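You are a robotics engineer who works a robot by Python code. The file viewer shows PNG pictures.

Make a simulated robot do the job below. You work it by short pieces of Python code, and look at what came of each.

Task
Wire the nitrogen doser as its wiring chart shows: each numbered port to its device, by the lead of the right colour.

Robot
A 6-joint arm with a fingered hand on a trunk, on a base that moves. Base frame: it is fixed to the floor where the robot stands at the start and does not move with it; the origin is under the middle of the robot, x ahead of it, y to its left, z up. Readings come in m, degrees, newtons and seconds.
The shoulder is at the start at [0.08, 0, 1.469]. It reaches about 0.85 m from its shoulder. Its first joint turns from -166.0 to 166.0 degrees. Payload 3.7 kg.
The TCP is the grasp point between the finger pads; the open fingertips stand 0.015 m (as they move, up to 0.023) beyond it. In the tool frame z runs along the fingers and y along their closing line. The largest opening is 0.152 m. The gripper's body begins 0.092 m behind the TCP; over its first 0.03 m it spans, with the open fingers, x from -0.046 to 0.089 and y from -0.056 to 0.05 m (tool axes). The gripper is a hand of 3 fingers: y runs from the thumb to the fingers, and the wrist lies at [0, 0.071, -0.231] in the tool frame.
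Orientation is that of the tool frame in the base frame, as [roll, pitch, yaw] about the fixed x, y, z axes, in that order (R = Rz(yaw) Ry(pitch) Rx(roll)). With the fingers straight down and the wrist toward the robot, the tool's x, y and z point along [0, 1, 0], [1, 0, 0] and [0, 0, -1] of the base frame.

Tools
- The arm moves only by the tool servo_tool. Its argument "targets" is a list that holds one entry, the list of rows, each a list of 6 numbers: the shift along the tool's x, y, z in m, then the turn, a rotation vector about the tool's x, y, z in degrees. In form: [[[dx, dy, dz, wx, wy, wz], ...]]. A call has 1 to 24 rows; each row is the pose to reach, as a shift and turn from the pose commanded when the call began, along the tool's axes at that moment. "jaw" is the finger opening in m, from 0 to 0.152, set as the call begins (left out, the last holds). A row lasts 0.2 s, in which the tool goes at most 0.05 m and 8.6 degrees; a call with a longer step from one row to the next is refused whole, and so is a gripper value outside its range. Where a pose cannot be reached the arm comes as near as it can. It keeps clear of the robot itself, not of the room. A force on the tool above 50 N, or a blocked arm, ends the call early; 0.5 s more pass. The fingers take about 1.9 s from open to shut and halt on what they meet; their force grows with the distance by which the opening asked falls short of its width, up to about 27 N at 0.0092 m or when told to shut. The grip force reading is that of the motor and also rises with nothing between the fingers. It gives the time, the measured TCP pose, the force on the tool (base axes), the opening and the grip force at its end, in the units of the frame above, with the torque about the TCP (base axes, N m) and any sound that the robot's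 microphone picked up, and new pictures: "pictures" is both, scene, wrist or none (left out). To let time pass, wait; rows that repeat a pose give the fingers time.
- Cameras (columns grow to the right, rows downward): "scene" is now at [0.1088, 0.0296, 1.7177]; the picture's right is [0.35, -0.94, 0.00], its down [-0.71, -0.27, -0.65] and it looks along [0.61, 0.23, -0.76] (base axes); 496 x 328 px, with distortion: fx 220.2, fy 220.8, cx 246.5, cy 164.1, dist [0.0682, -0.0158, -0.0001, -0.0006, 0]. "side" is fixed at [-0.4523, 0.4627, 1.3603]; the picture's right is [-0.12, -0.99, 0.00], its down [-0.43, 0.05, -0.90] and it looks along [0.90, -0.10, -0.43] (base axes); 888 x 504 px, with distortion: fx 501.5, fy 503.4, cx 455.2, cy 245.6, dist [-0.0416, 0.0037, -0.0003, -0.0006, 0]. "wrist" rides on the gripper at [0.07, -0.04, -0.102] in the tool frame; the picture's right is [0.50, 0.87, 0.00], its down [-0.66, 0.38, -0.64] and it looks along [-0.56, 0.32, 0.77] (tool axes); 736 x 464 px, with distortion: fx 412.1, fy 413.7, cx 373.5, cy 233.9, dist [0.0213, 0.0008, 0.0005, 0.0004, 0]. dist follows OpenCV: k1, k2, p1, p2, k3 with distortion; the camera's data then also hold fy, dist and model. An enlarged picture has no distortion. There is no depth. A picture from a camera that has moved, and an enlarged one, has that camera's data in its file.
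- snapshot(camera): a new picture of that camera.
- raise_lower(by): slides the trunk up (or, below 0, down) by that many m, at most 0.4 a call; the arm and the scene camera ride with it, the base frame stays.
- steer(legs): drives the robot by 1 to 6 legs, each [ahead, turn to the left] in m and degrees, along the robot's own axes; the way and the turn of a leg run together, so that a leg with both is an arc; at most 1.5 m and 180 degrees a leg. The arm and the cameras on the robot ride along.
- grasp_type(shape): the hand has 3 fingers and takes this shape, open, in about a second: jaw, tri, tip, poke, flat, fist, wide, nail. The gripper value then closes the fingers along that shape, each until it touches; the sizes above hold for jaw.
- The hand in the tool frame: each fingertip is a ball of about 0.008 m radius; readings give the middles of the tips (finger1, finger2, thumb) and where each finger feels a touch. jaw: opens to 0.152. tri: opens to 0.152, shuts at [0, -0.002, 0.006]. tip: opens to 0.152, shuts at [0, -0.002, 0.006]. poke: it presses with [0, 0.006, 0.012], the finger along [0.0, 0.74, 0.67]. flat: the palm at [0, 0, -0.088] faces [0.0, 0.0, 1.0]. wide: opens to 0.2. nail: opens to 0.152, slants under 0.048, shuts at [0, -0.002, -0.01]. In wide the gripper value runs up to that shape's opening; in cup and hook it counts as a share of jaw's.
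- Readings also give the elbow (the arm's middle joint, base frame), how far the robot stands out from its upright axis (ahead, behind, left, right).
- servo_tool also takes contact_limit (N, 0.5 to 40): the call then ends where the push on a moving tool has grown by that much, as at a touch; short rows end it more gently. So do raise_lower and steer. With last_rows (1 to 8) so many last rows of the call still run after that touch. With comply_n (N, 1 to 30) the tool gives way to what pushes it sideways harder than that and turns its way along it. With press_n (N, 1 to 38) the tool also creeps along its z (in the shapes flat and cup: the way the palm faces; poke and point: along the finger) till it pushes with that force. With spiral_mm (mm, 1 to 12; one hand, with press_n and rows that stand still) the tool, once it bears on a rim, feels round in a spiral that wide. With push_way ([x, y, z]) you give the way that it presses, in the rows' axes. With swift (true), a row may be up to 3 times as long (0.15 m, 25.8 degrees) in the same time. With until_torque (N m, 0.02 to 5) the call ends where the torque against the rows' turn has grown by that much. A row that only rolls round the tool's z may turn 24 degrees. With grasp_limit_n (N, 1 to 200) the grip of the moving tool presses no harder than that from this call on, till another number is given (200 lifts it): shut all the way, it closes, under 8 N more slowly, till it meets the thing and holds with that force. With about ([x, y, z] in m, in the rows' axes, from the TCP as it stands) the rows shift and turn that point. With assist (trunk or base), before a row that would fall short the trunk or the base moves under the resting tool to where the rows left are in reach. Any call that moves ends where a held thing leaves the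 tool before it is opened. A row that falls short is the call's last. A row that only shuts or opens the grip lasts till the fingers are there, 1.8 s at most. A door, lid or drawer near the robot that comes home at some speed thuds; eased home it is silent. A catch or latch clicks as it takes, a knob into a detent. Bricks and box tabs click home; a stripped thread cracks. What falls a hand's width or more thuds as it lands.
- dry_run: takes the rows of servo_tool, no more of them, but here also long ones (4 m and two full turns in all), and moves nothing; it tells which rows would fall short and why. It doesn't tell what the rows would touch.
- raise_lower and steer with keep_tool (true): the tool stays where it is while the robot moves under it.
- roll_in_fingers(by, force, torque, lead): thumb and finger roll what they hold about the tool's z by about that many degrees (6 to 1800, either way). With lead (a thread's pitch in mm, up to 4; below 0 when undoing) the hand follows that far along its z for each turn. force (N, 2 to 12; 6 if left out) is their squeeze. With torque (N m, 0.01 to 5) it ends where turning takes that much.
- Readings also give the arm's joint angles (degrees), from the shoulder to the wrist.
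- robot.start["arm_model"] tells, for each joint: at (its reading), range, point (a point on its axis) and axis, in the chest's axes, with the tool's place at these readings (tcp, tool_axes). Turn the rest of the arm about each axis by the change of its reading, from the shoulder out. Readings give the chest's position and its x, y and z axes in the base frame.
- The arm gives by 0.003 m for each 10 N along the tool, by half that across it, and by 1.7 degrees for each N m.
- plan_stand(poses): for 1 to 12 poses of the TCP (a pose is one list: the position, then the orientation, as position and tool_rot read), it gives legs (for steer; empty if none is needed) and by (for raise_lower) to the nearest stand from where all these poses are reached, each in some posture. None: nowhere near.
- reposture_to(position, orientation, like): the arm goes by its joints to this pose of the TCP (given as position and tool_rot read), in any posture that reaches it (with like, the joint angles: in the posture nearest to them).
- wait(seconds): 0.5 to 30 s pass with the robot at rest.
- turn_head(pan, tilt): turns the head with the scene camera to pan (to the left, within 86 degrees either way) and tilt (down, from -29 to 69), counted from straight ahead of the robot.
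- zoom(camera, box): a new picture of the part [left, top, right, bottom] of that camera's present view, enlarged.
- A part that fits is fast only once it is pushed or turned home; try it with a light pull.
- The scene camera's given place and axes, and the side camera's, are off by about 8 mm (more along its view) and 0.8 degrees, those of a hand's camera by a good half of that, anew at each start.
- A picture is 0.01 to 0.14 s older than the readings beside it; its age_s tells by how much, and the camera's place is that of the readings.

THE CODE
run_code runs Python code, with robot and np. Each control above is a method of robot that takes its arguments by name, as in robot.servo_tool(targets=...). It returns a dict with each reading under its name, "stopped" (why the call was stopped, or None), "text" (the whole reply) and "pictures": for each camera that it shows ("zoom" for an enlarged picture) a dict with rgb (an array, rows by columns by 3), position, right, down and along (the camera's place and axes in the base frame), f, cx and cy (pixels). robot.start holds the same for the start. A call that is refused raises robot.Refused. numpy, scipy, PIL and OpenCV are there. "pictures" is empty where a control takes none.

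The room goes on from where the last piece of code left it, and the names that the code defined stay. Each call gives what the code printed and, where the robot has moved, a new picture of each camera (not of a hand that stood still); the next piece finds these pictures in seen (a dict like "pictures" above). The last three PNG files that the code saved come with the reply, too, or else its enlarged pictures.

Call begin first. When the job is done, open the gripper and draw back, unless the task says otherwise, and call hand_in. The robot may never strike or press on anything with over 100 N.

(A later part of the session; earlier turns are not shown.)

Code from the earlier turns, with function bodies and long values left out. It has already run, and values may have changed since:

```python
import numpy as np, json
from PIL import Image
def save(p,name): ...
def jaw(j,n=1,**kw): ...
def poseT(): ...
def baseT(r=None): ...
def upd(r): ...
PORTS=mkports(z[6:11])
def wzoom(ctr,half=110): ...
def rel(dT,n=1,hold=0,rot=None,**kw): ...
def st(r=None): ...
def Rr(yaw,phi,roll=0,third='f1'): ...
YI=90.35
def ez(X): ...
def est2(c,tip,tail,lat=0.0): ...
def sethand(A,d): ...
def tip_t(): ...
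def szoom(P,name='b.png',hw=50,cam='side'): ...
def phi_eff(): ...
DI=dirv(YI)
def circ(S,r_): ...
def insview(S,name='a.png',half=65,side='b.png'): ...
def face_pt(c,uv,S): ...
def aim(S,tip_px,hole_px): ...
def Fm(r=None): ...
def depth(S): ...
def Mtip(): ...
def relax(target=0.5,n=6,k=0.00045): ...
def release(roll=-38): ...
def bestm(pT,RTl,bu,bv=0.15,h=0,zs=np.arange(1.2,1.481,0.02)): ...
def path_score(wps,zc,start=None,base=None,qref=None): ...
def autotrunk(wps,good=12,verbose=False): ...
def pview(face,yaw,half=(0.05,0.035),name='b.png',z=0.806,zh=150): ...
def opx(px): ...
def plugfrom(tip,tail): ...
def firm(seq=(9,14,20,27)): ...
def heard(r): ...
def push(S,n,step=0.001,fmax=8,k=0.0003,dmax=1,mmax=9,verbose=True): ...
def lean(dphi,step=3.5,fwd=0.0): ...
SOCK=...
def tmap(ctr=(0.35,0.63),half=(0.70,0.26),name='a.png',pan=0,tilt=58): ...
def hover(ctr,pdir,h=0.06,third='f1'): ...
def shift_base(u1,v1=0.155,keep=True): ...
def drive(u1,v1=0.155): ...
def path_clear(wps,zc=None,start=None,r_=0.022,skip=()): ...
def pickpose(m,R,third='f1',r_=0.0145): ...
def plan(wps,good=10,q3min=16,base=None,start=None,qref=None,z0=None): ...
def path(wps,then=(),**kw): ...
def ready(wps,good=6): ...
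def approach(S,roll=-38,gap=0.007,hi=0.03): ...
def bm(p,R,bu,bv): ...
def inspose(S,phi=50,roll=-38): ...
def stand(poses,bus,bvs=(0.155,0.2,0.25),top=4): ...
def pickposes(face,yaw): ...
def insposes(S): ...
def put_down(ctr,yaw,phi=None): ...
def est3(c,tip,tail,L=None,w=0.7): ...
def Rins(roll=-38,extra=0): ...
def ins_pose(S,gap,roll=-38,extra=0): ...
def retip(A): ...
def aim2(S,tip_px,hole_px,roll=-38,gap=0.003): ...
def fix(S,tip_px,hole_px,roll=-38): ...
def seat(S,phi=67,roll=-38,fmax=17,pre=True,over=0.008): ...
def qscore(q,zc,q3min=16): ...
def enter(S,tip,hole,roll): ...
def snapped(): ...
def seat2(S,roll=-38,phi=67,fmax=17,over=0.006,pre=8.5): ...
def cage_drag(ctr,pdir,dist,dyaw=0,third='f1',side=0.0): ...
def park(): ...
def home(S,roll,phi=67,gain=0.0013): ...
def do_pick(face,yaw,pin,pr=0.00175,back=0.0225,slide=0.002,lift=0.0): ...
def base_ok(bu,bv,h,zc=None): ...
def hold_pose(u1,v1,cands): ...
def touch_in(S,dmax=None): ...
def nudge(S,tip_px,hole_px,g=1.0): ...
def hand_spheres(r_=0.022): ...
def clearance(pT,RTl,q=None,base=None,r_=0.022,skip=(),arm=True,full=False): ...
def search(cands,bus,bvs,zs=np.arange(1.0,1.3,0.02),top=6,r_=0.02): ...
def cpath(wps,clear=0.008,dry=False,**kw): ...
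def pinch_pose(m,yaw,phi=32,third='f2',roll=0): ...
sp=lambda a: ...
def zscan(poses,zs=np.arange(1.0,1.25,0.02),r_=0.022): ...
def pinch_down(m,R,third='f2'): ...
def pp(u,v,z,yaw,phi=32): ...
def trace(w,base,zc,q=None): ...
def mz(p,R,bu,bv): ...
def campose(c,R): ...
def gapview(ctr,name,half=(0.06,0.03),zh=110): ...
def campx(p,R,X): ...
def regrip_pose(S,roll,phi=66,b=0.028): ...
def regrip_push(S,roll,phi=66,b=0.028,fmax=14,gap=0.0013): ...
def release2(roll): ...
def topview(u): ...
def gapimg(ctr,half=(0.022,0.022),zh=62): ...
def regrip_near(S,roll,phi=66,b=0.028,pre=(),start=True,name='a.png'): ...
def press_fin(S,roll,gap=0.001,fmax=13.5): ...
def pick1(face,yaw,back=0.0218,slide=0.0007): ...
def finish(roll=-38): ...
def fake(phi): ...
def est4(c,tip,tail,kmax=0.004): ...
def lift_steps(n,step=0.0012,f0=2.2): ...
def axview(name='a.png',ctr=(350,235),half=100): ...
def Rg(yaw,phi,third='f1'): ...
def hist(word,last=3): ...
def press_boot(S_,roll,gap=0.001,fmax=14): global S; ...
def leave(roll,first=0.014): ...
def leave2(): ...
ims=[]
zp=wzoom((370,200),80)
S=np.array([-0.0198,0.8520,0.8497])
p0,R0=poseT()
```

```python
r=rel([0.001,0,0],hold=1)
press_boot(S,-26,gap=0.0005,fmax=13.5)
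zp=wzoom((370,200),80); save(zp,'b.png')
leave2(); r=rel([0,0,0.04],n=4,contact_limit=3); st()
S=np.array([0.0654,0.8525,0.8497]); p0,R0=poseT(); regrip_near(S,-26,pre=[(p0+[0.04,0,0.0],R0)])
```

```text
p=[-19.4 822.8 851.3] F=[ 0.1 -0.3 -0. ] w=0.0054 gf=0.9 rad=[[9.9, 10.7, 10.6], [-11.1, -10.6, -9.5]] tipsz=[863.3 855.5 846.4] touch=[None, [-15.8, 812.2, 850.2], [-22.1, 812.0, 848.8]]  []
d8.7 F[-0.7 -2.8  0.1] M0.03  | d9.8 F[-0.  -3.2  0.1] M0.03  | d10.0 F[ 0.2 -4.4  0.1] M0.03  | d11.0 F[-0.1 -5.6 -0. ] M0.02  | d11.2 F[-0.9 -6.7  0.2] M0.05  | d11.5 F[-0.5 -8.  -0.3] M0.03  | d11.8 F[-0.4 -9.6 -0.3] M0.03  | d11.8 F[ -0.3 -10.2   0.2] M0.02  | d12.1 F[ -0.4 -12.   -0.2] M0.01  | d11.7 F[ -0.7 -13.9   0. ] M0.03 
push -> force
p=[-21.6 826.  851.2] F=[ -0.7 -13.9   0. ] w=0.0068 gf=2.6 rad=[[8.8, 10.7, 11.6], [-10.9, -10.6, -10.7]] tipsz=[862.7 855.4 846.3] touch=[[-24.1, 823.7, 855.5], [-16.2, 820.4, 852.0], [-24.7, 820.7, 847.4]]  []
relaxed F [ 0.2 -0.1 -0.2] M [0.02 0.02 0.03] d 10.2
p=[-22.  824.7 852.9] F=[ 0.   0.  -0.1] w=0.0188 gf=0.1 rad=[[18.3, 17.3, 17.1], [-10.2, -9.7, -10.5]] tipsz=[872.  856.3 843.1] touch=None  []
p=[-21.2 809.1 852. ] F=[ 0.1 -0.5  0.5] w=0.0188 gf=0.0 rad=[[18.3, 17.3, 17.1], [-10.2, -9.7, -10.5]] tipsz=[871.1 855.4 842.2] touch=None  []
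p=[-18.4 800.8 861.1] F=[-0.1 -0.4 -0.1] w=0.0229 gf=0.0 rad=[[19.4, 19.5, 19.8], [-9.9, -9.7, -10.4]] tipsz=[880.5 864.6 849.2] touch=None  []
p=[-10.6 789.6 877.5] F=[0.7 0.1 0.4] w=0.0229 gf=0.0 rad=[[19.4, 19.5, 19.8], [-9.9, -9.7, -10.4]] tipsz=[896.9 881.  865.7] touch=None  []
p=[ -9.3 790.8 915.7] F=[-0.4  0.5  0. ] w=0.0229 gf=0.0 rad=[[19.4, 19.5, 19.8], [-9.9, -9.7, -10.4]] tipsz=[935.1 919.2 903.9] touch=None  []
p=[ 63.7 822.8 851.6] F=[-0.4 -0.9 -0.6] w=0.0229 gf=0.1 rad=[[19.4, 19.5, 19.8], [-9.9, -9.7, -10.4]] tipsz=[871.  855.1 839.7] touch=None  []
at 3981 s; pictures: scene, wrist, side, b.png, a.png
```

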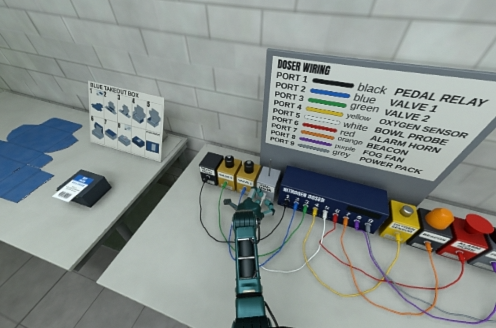

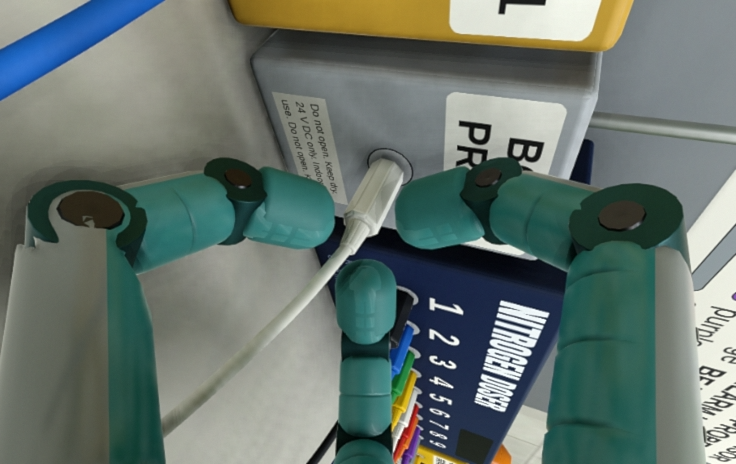

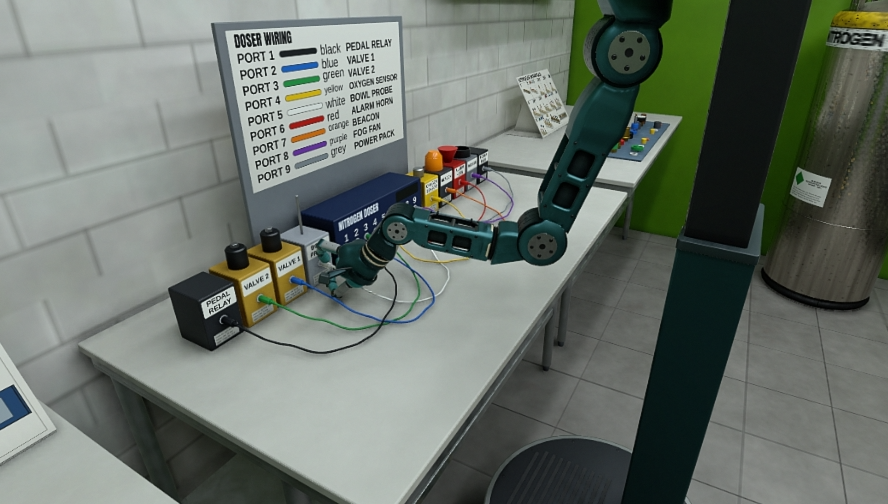

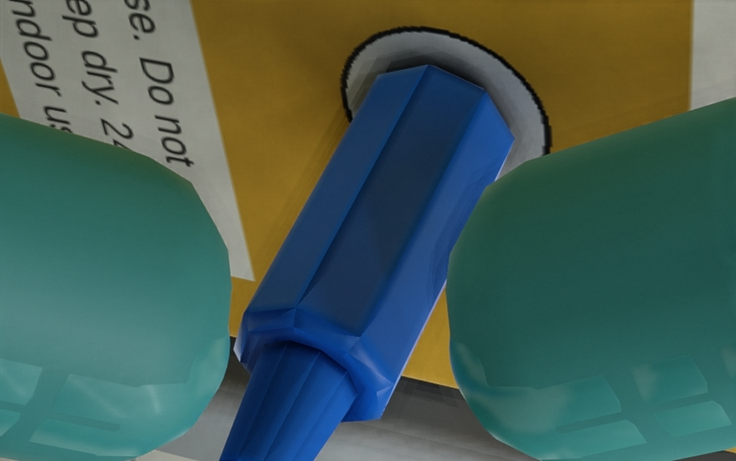

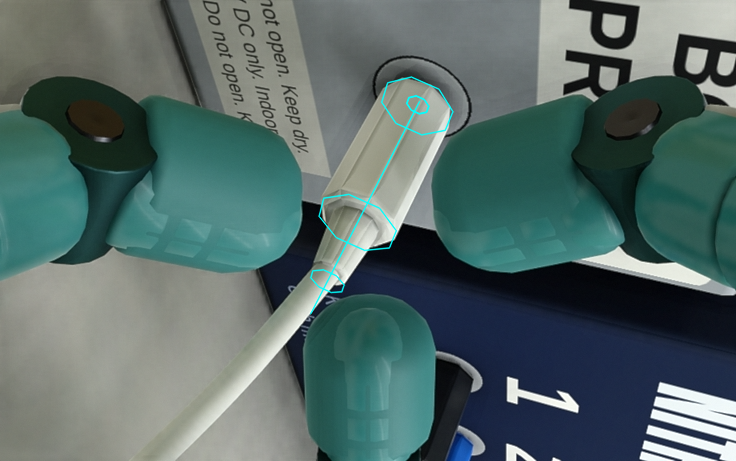

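```python
r=rel([0.0005,0.001,0],hold=1)
press_boot(S,-26,gap=0.0013,fmax=13.5)
leave2(); r=rel([0,0,0.04],n=4,contact_limit=3); st()
cpath([(np.array([0.12,0.77,1.0]),Rr(95,52,-15)),(np.array([0.13,0.78,1.07]),Rr(100,42,0))])
ims=[]
for k in ('probe','v1','v2','pedal'):
    w=[campose([SOCK[k][0]+0.025,0.838,1.165],Rr(105,34,8))]
    cpath(w,contact_limit=5); ims.append(gapimg(SOCK[k]))
Image.fromarray(np.hstack(ims[::-1])).save('a.png'); st()
```

```text
p=[ 65.1 823.4 852.5] F=[-0.3 -0.6  0. ] w=0.0053 gf=0.6 rad=[[8.6, 10.9, 12.2], [-10.8, -9.6, -9.6]] tipsz=[863.4 855.6 846.1] touch=[None, [67.6, 813.2, 852.1], [62.8, 812.9, 849.5]]  []
d8.2 F[-0.2 -3.2  0. ] M0.01  | d7.1 F[-0.2 -4.4  0. ] M0.03  | d8.8 F[-0.  -5.2  0.5] M0.02  | d9.0 F[-0.3 -6.7 -0.3] M0.05  | d7.9 F[-0.2 -8.2  0.1] M0.04  | d10.1 F[-0.1 -9.4  0.3] M0.02  | d10.6 F[  0.2 -10.    0.3] M0.03  | d10.6 F[  0.3 -10.6  -0.3] M0.03  | d11.3 F[ -0.3 -12.3   0.2] M0.04  | d11.8 F[ -0.1 -14.   -0.3] M0.02 
push -> force
p=[ 64.1 827.6 851.5] F=[ -0.1 -14.   -0.3] w=0.0071 gf=3.9 rad=[[6.9, 12.0, 12.2], [-13.5, -11.4, -9.6]] tipsz=[862.2 856.2 845.2] touch=[[63.7, 822.4, 855.8], [66.8, 822.0, 853.1], [59.4, 823.0, 847.2]]  []
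relaxed F [-0.1 -0.5 -0.1] M [ 0.01  0.01 -0.02] d 10.8
p=[ 63.8 826.6 852.9] F=[-0.2 -0.2 -0.1] w=0.0182 gf=0.1 rad=[[18.6, 17.2, 17.3], [-9.4, -9.5, -10.2]] tipsz=[871.7 855.5 842.7] touch=None  []
p=[ 63.3 810.5 852.4] F=[ 0.1  0.2 -0.7] w=0.0182 gf=0.1 rad=[[18.6, 17.2, 17.3], [-9.4, -9.5, -10.2]] tipsz=[871.2 855.  842.2] touch=None  []
p=[ 68.  802.8 860.1] F=[-0.1  0.2  0.1] w=0.0225 gf=0.1 rad=[[19.6, 20.1, 20.1], [-10.0, -9.9, -9.7]] tipsz=[879.9 863.5 847.7] touch=None  []
p=[ 75.2 792.9 877.1] F=[ 0.5 -0.5  0.4] w=0.0225 gf=0.0 rad=[[19.6, 20.1, 20.1], [-10.0, -9.9, -9.7]] tipsz=[896.9 880.5 864.7] touch=None  []
p=[ 76.3 791.6 916.5] F=[ 0.3 -0.7 -0.5] w=0.0225 gf=0.0 rad=[[19.6, 20.1, 20.1], [-10.0, -9.9, -9.7]] tipsz=[936.3 919.9 904.1] touch=None  []
p=[-117.1  874.2 1049.1] F=[ 0.2  0.2 -0.6] w=0.0223 gf=0.0 rad=[[19.6, 20.1, 20.1], [-10.0, -9.9, -9.7]] tipsz=[1068.1 1049.4 1054. ] touch=None  []
at 4025 s; pictures: scene, wrist, side, a.png
```

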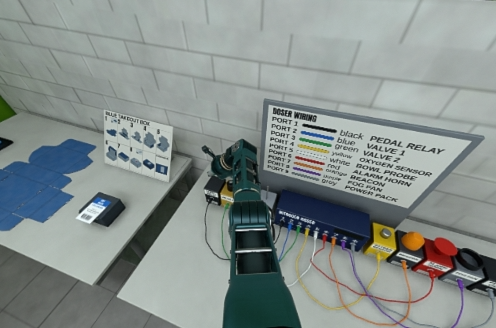

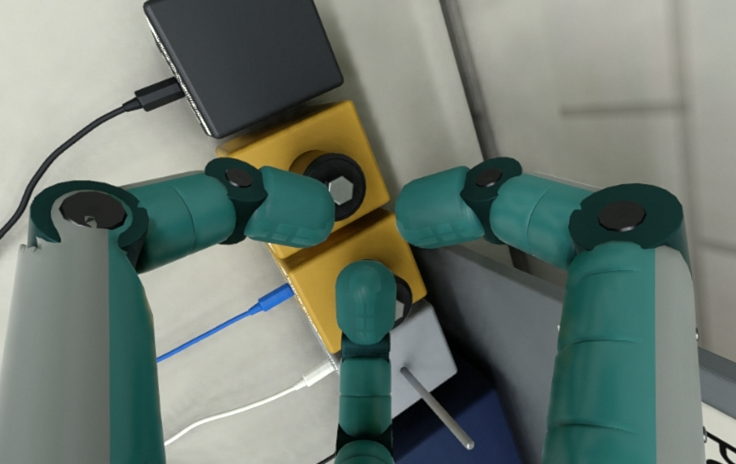

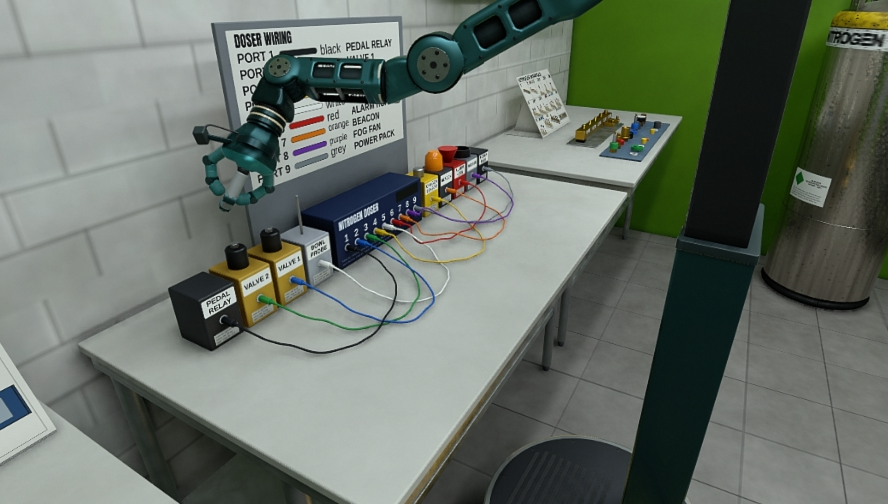

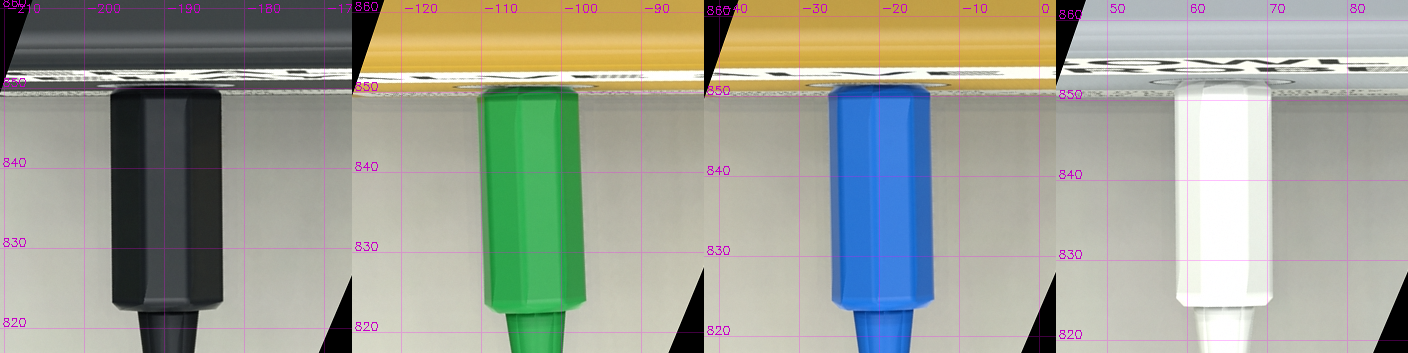

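```python
cpath([(np.array([-0.08,0.77,1.08]),Rr(100,42,0))]); cpath([(np.array([0.10,0.77,1.07]),Rr(100,45,-5))]); park(); drive(0.55,0.205)
ims=[]
cpath([(np.array([0.40,0.79,1.06]),Rr(100,45,-10))])
for j0,js in ((2,(1,2)),(6,(5,6)),(8,(7,8))):
    cpath([campose([PORTS[j0][0]+0.015,0.840,1.14],Rr(105,34,8))],contact_limit=5)
    ims+=[gapimg(PORTS[j]) for j in js]
cpath([campose([SOCK['oxygen'][0]+0.025,0.841,1.15],Rr(105,34,8))],contact_limit=5); ims.append(gapimg(SOCK['oxygen']))
cpath([campose([SOCK['beacon'][0]+0.025,0.841,1.15],Rr(105,34,8))],contact_limit=5); ims.append(gapimg(SOCK['beacon']))
Image.fromarray(np.hstack(ims[:4])).save('a.png'); Image.fromarray(np.hstack(ims[4:])).save('b.png'); st()
```

```text
t=4041.1 T=[0.4817 0.7712 1.0597] F=[0.2 1.  0.1] w=0.0223 gf=0.1 J=[-5.9, 8.5, 0.0, 113.2, 20.7, -93.2, 45.4] [0.55 0.2  0.  ]
p=[ 690.4  877.4 1034.4] F=[-0.3 -0.3 -0.4] w=0.0223 gf=0.0 rad=[[19.6, 21.3, 20.1], [-10.0, -10.1, -9.7]] tipsz=[1053.5 1034.2 1039.2] touch=None  []
at 4070 s; pictures: scene, wrist, side, a.png, b.png
```

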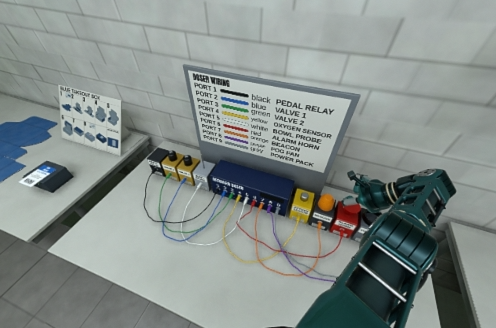

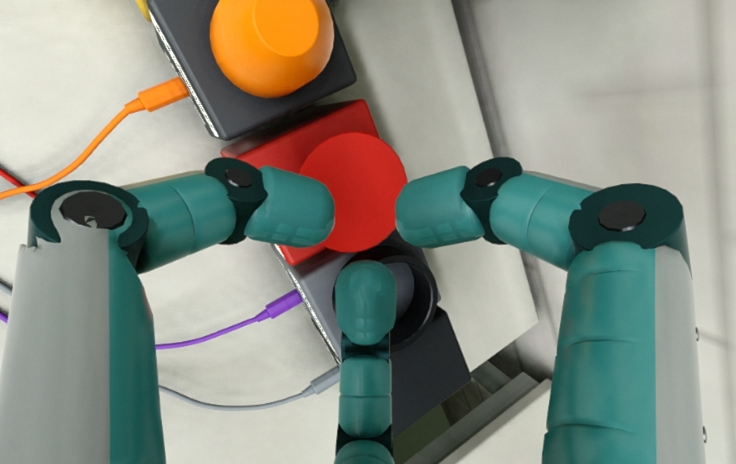

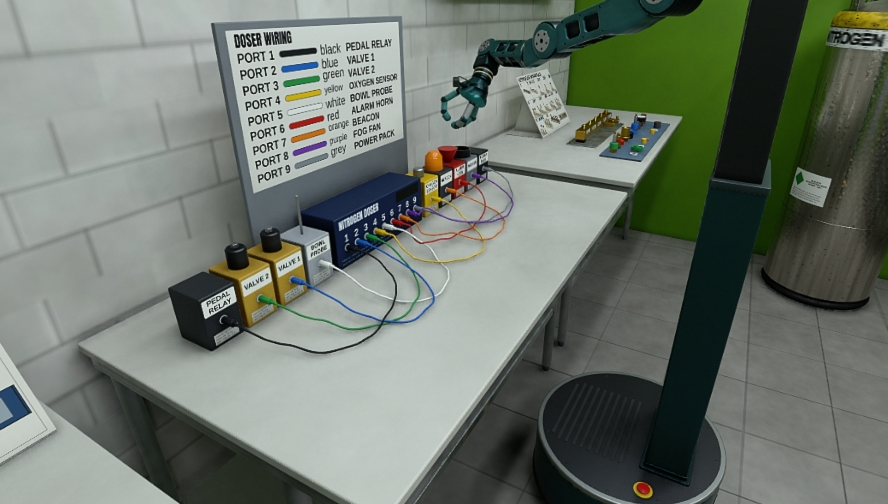

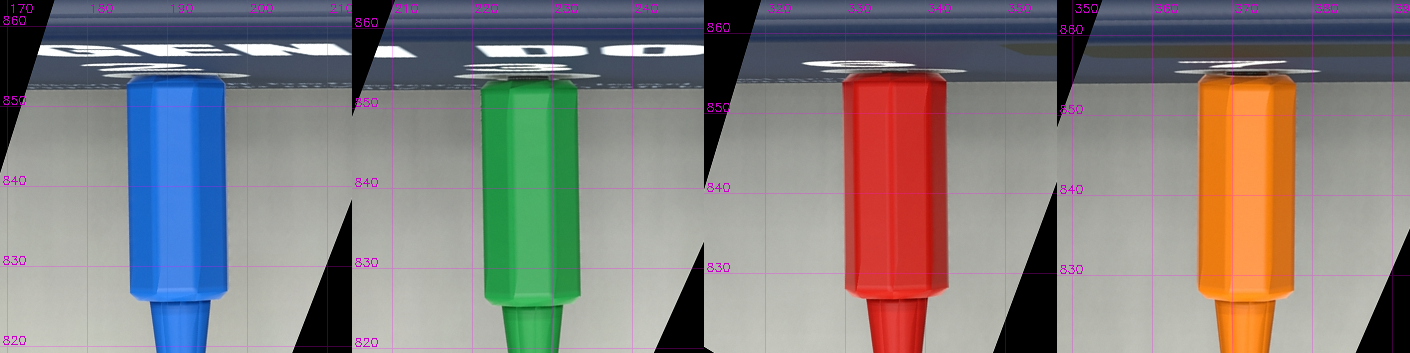

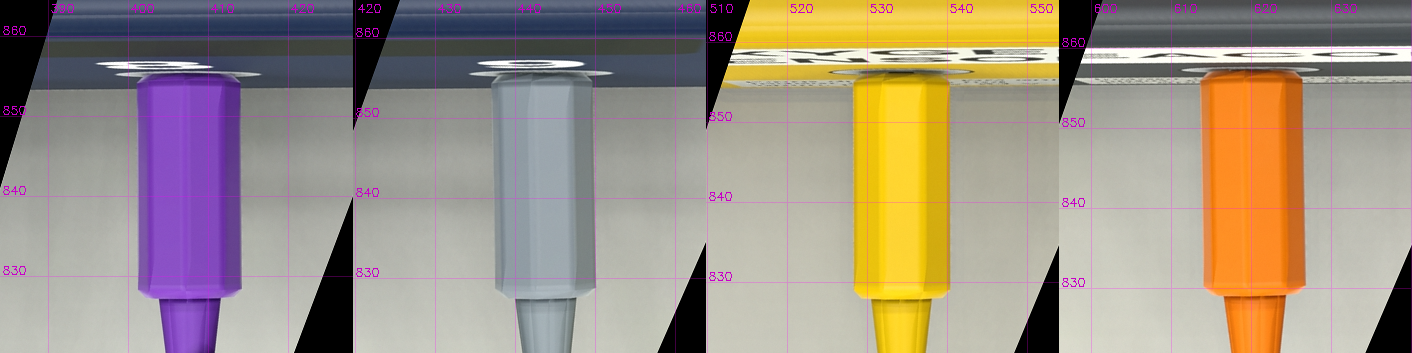

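```python
cpath([(np.array([0.70,0.76,1.08]),Rr(95,45,-5))]); r=jaw(0.08,n=5,grasp_limit_n=200); st()
w=[(np.array([0.88,0.68,1.10]),Rr(75,50,-5))]; print(plan(w,clear=0.02)[0])
if plan(w,clear=0.02)[0]>2: cpath(w,clear=0.02)
r=upd(robot.steer(legs=[[-0.12,0]])); print(baseT()); st()
r=upd(robot.turn_head(pan=14,tilt=42))
szoom(np.array([0.02,0.84,0.86]),'a.png',hw=62,cam='scene'); szoom(np.array([0.32,0.84,0.86]),'b.png',hw=50,cam='scene'); szoom(np.array([0.70,0.84,0.86]),'c.png',hw=66,cam='scene')
```

```text
worst -3.0 last -3.0 [[0.692, 0.863, 1.04], np.float64(1.46), [0.7, 0.76, 1.08]]
Traceback (most recent call last):
  File "code390", line 1, in <module>
    cpath([(np.array([0.70,0.76,1.08]),Rr(95,45,-5))]); r=jaw(0.08,n=5,grasp_limit_n=200); st()
    ~~~~~^^^^^^^^^^^^^^^^^^^^^^^^^^^^^^^^^^^^^^^^^^^^^
  File "code200", line 9, in cpath
    if worst<1.5: raise RuntimeError('no path')
                  ^^^^^^^^^^^^^^^^^^^^^^^^^^^^^
RuntimeError: no path
at 4070 s; pictures: none, as the robot has not moved
```

```python
r=upd(robot.steer(legs=[[-0.15,0]])); print(baseT()); st()
r=jaw(0.08,n=6,grasp_limit_n=200); st()
for w in ([(np.array([0.90,0.60,1.12]),Rr(70,45,0))],[(np.array([0.88,0.62,1.08]),Rr(80,40,5))],[(np.array([0.85,0.66,1.06]),Rr(90,36,5))]):
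    s=plan(w,clear=0.02)[0]; print(s)
    if s>2: cpath(w,clear=0.02); break
st()
r=upd(robot.turn_head(pan=14,tilt=42))
szoom(np.array([-0.04,0.84,0.87]),'a.png',hw=48,cam='scene'); szoom(np.array([0.30,0.84,0.87]),'b.png',hw=48,cam='scene'); szoom(np.array([0.70,0.84,0.87]),'c.png',hw=58,cam='scene')
```

```text
(np.float64(0.550098965544085), np.float64(0.051451026300041953), np.float64(0.29999999999999716))
p=[ 688.5  730.3 1035.1] F=[ 0.   0.  -0.7] w=0.0223 gf=0.1 rad=[[19.6, 21.3, 20.1], [-10.0, -10.1, -9.7]] tipsz=[1054.1 1034.9 1039.9] touch=None  []
p=[ 688.4  730.5 1034.7] F=[-0.  -0.1 -0.1] w=0.0793 gf=0.1 rad=[[47.4, 48.1, 47.5], [5.9, 6.5, 6.2]] tipsz=[1056.1 1010.1 1022.3] touch=None  []
2.0193713605863906
p=[ 898.6  600.7 1121.7] F=[-0.3  0.   0.3] w=0.0793 gf=0.0 rad=[[47.4, 48.1, 47.5], [5.9, 6.5, 6.2]] tipsz=[1151.1 1099.8 1100.8] touch=None  []
at 4080 s; pictures: scene, wrist, side, a.png, b.png, c.png
```

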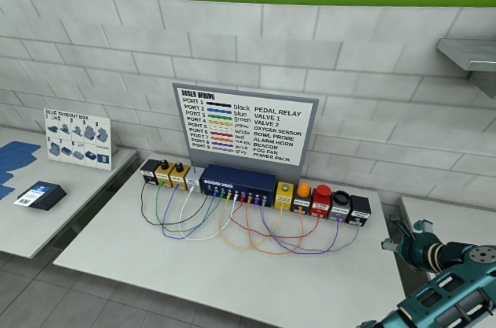

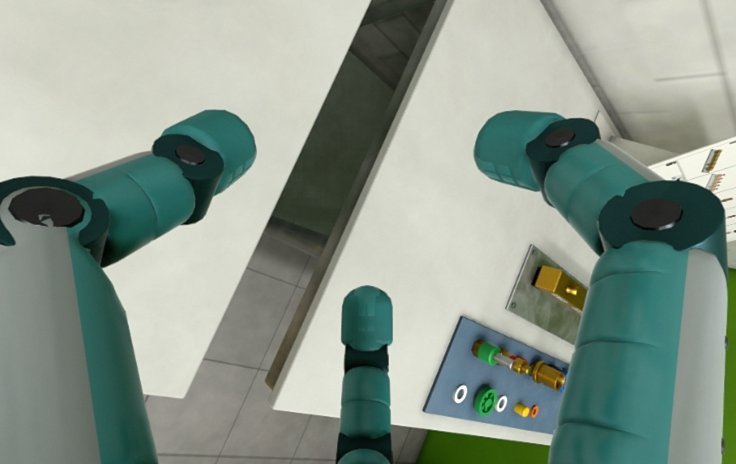

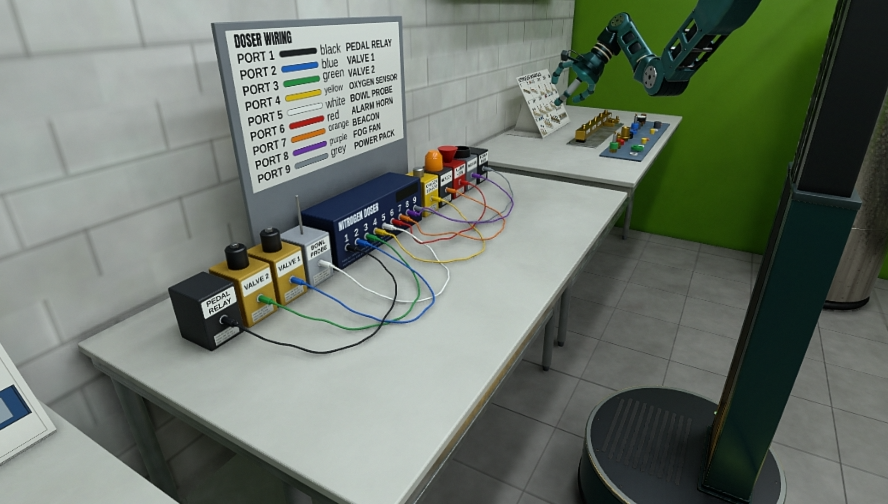

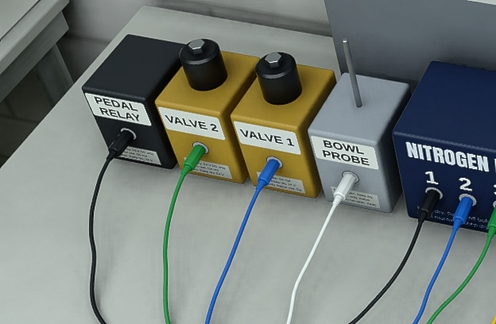

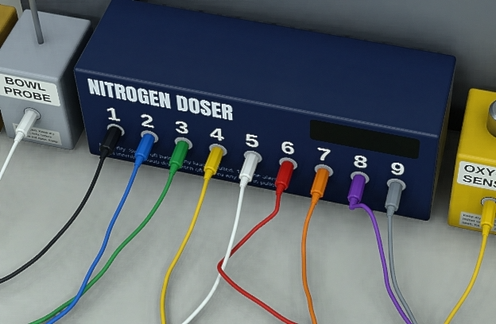

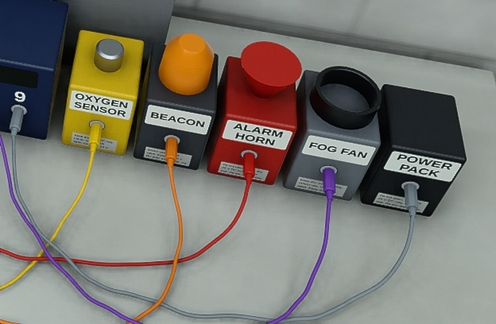

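```python
r=robot.wait(seconds=10); print([l for l in r['text'].split('\n') if 'heard' in l or 'force' in l])
szoom(np.array([0.30,0.98,1.15]),'a.png',hw=84,cam='scene'); szoom(np.array([0.34,0.72,0.82]),'b.png',hw=125,cam='scene')
```

```text
['contact_force: [-0.1, -0.8, 0.2]', 'mean force: [0.07, 0.03, 0.04]', 'gripper_force: 0.0']
at 4090 s; pictures: scene, wrist, side, a.png, b.png
```

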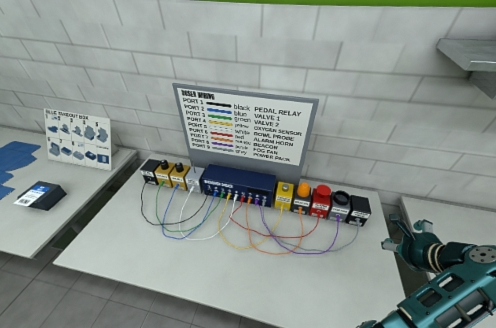

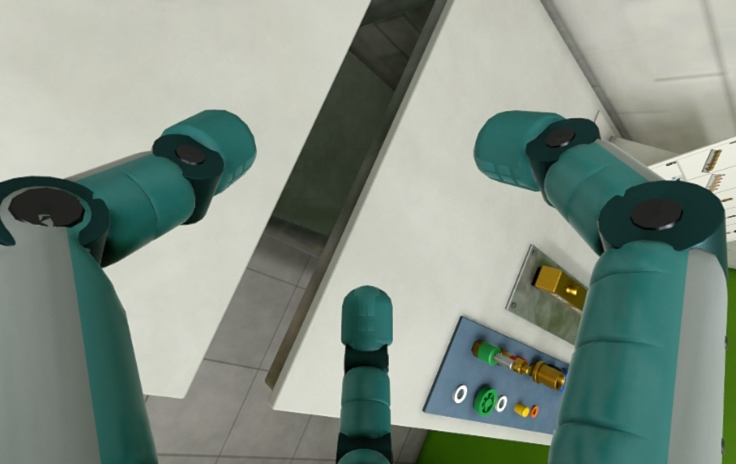

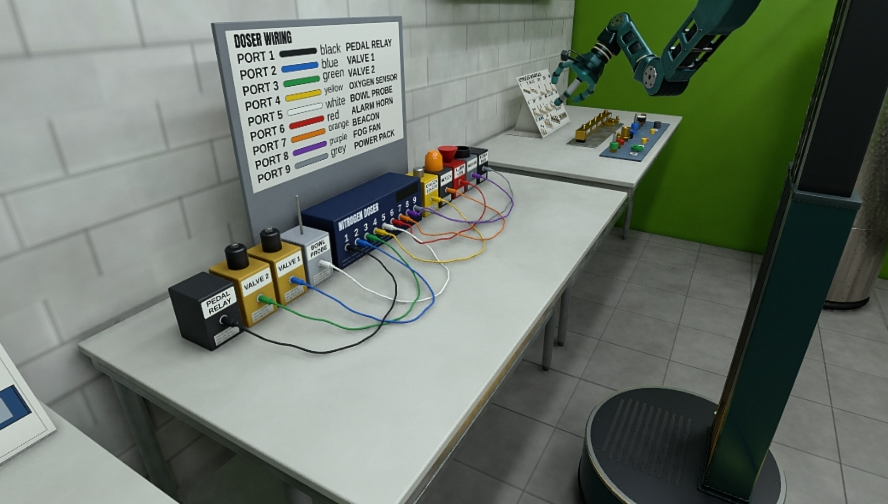

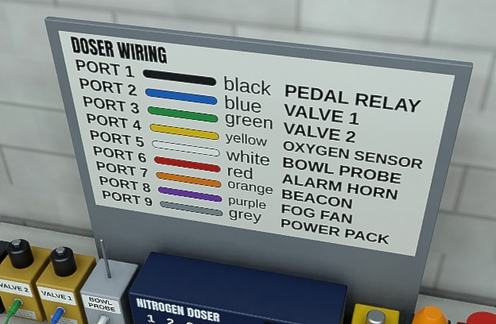

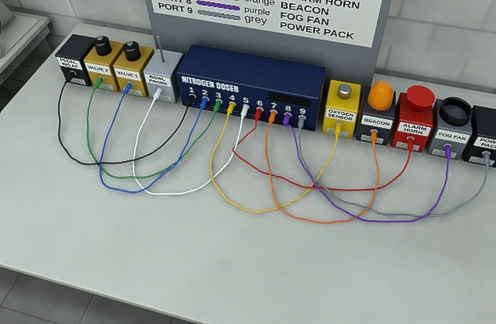

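Request:
hand_in()

```text
Handed in.
```

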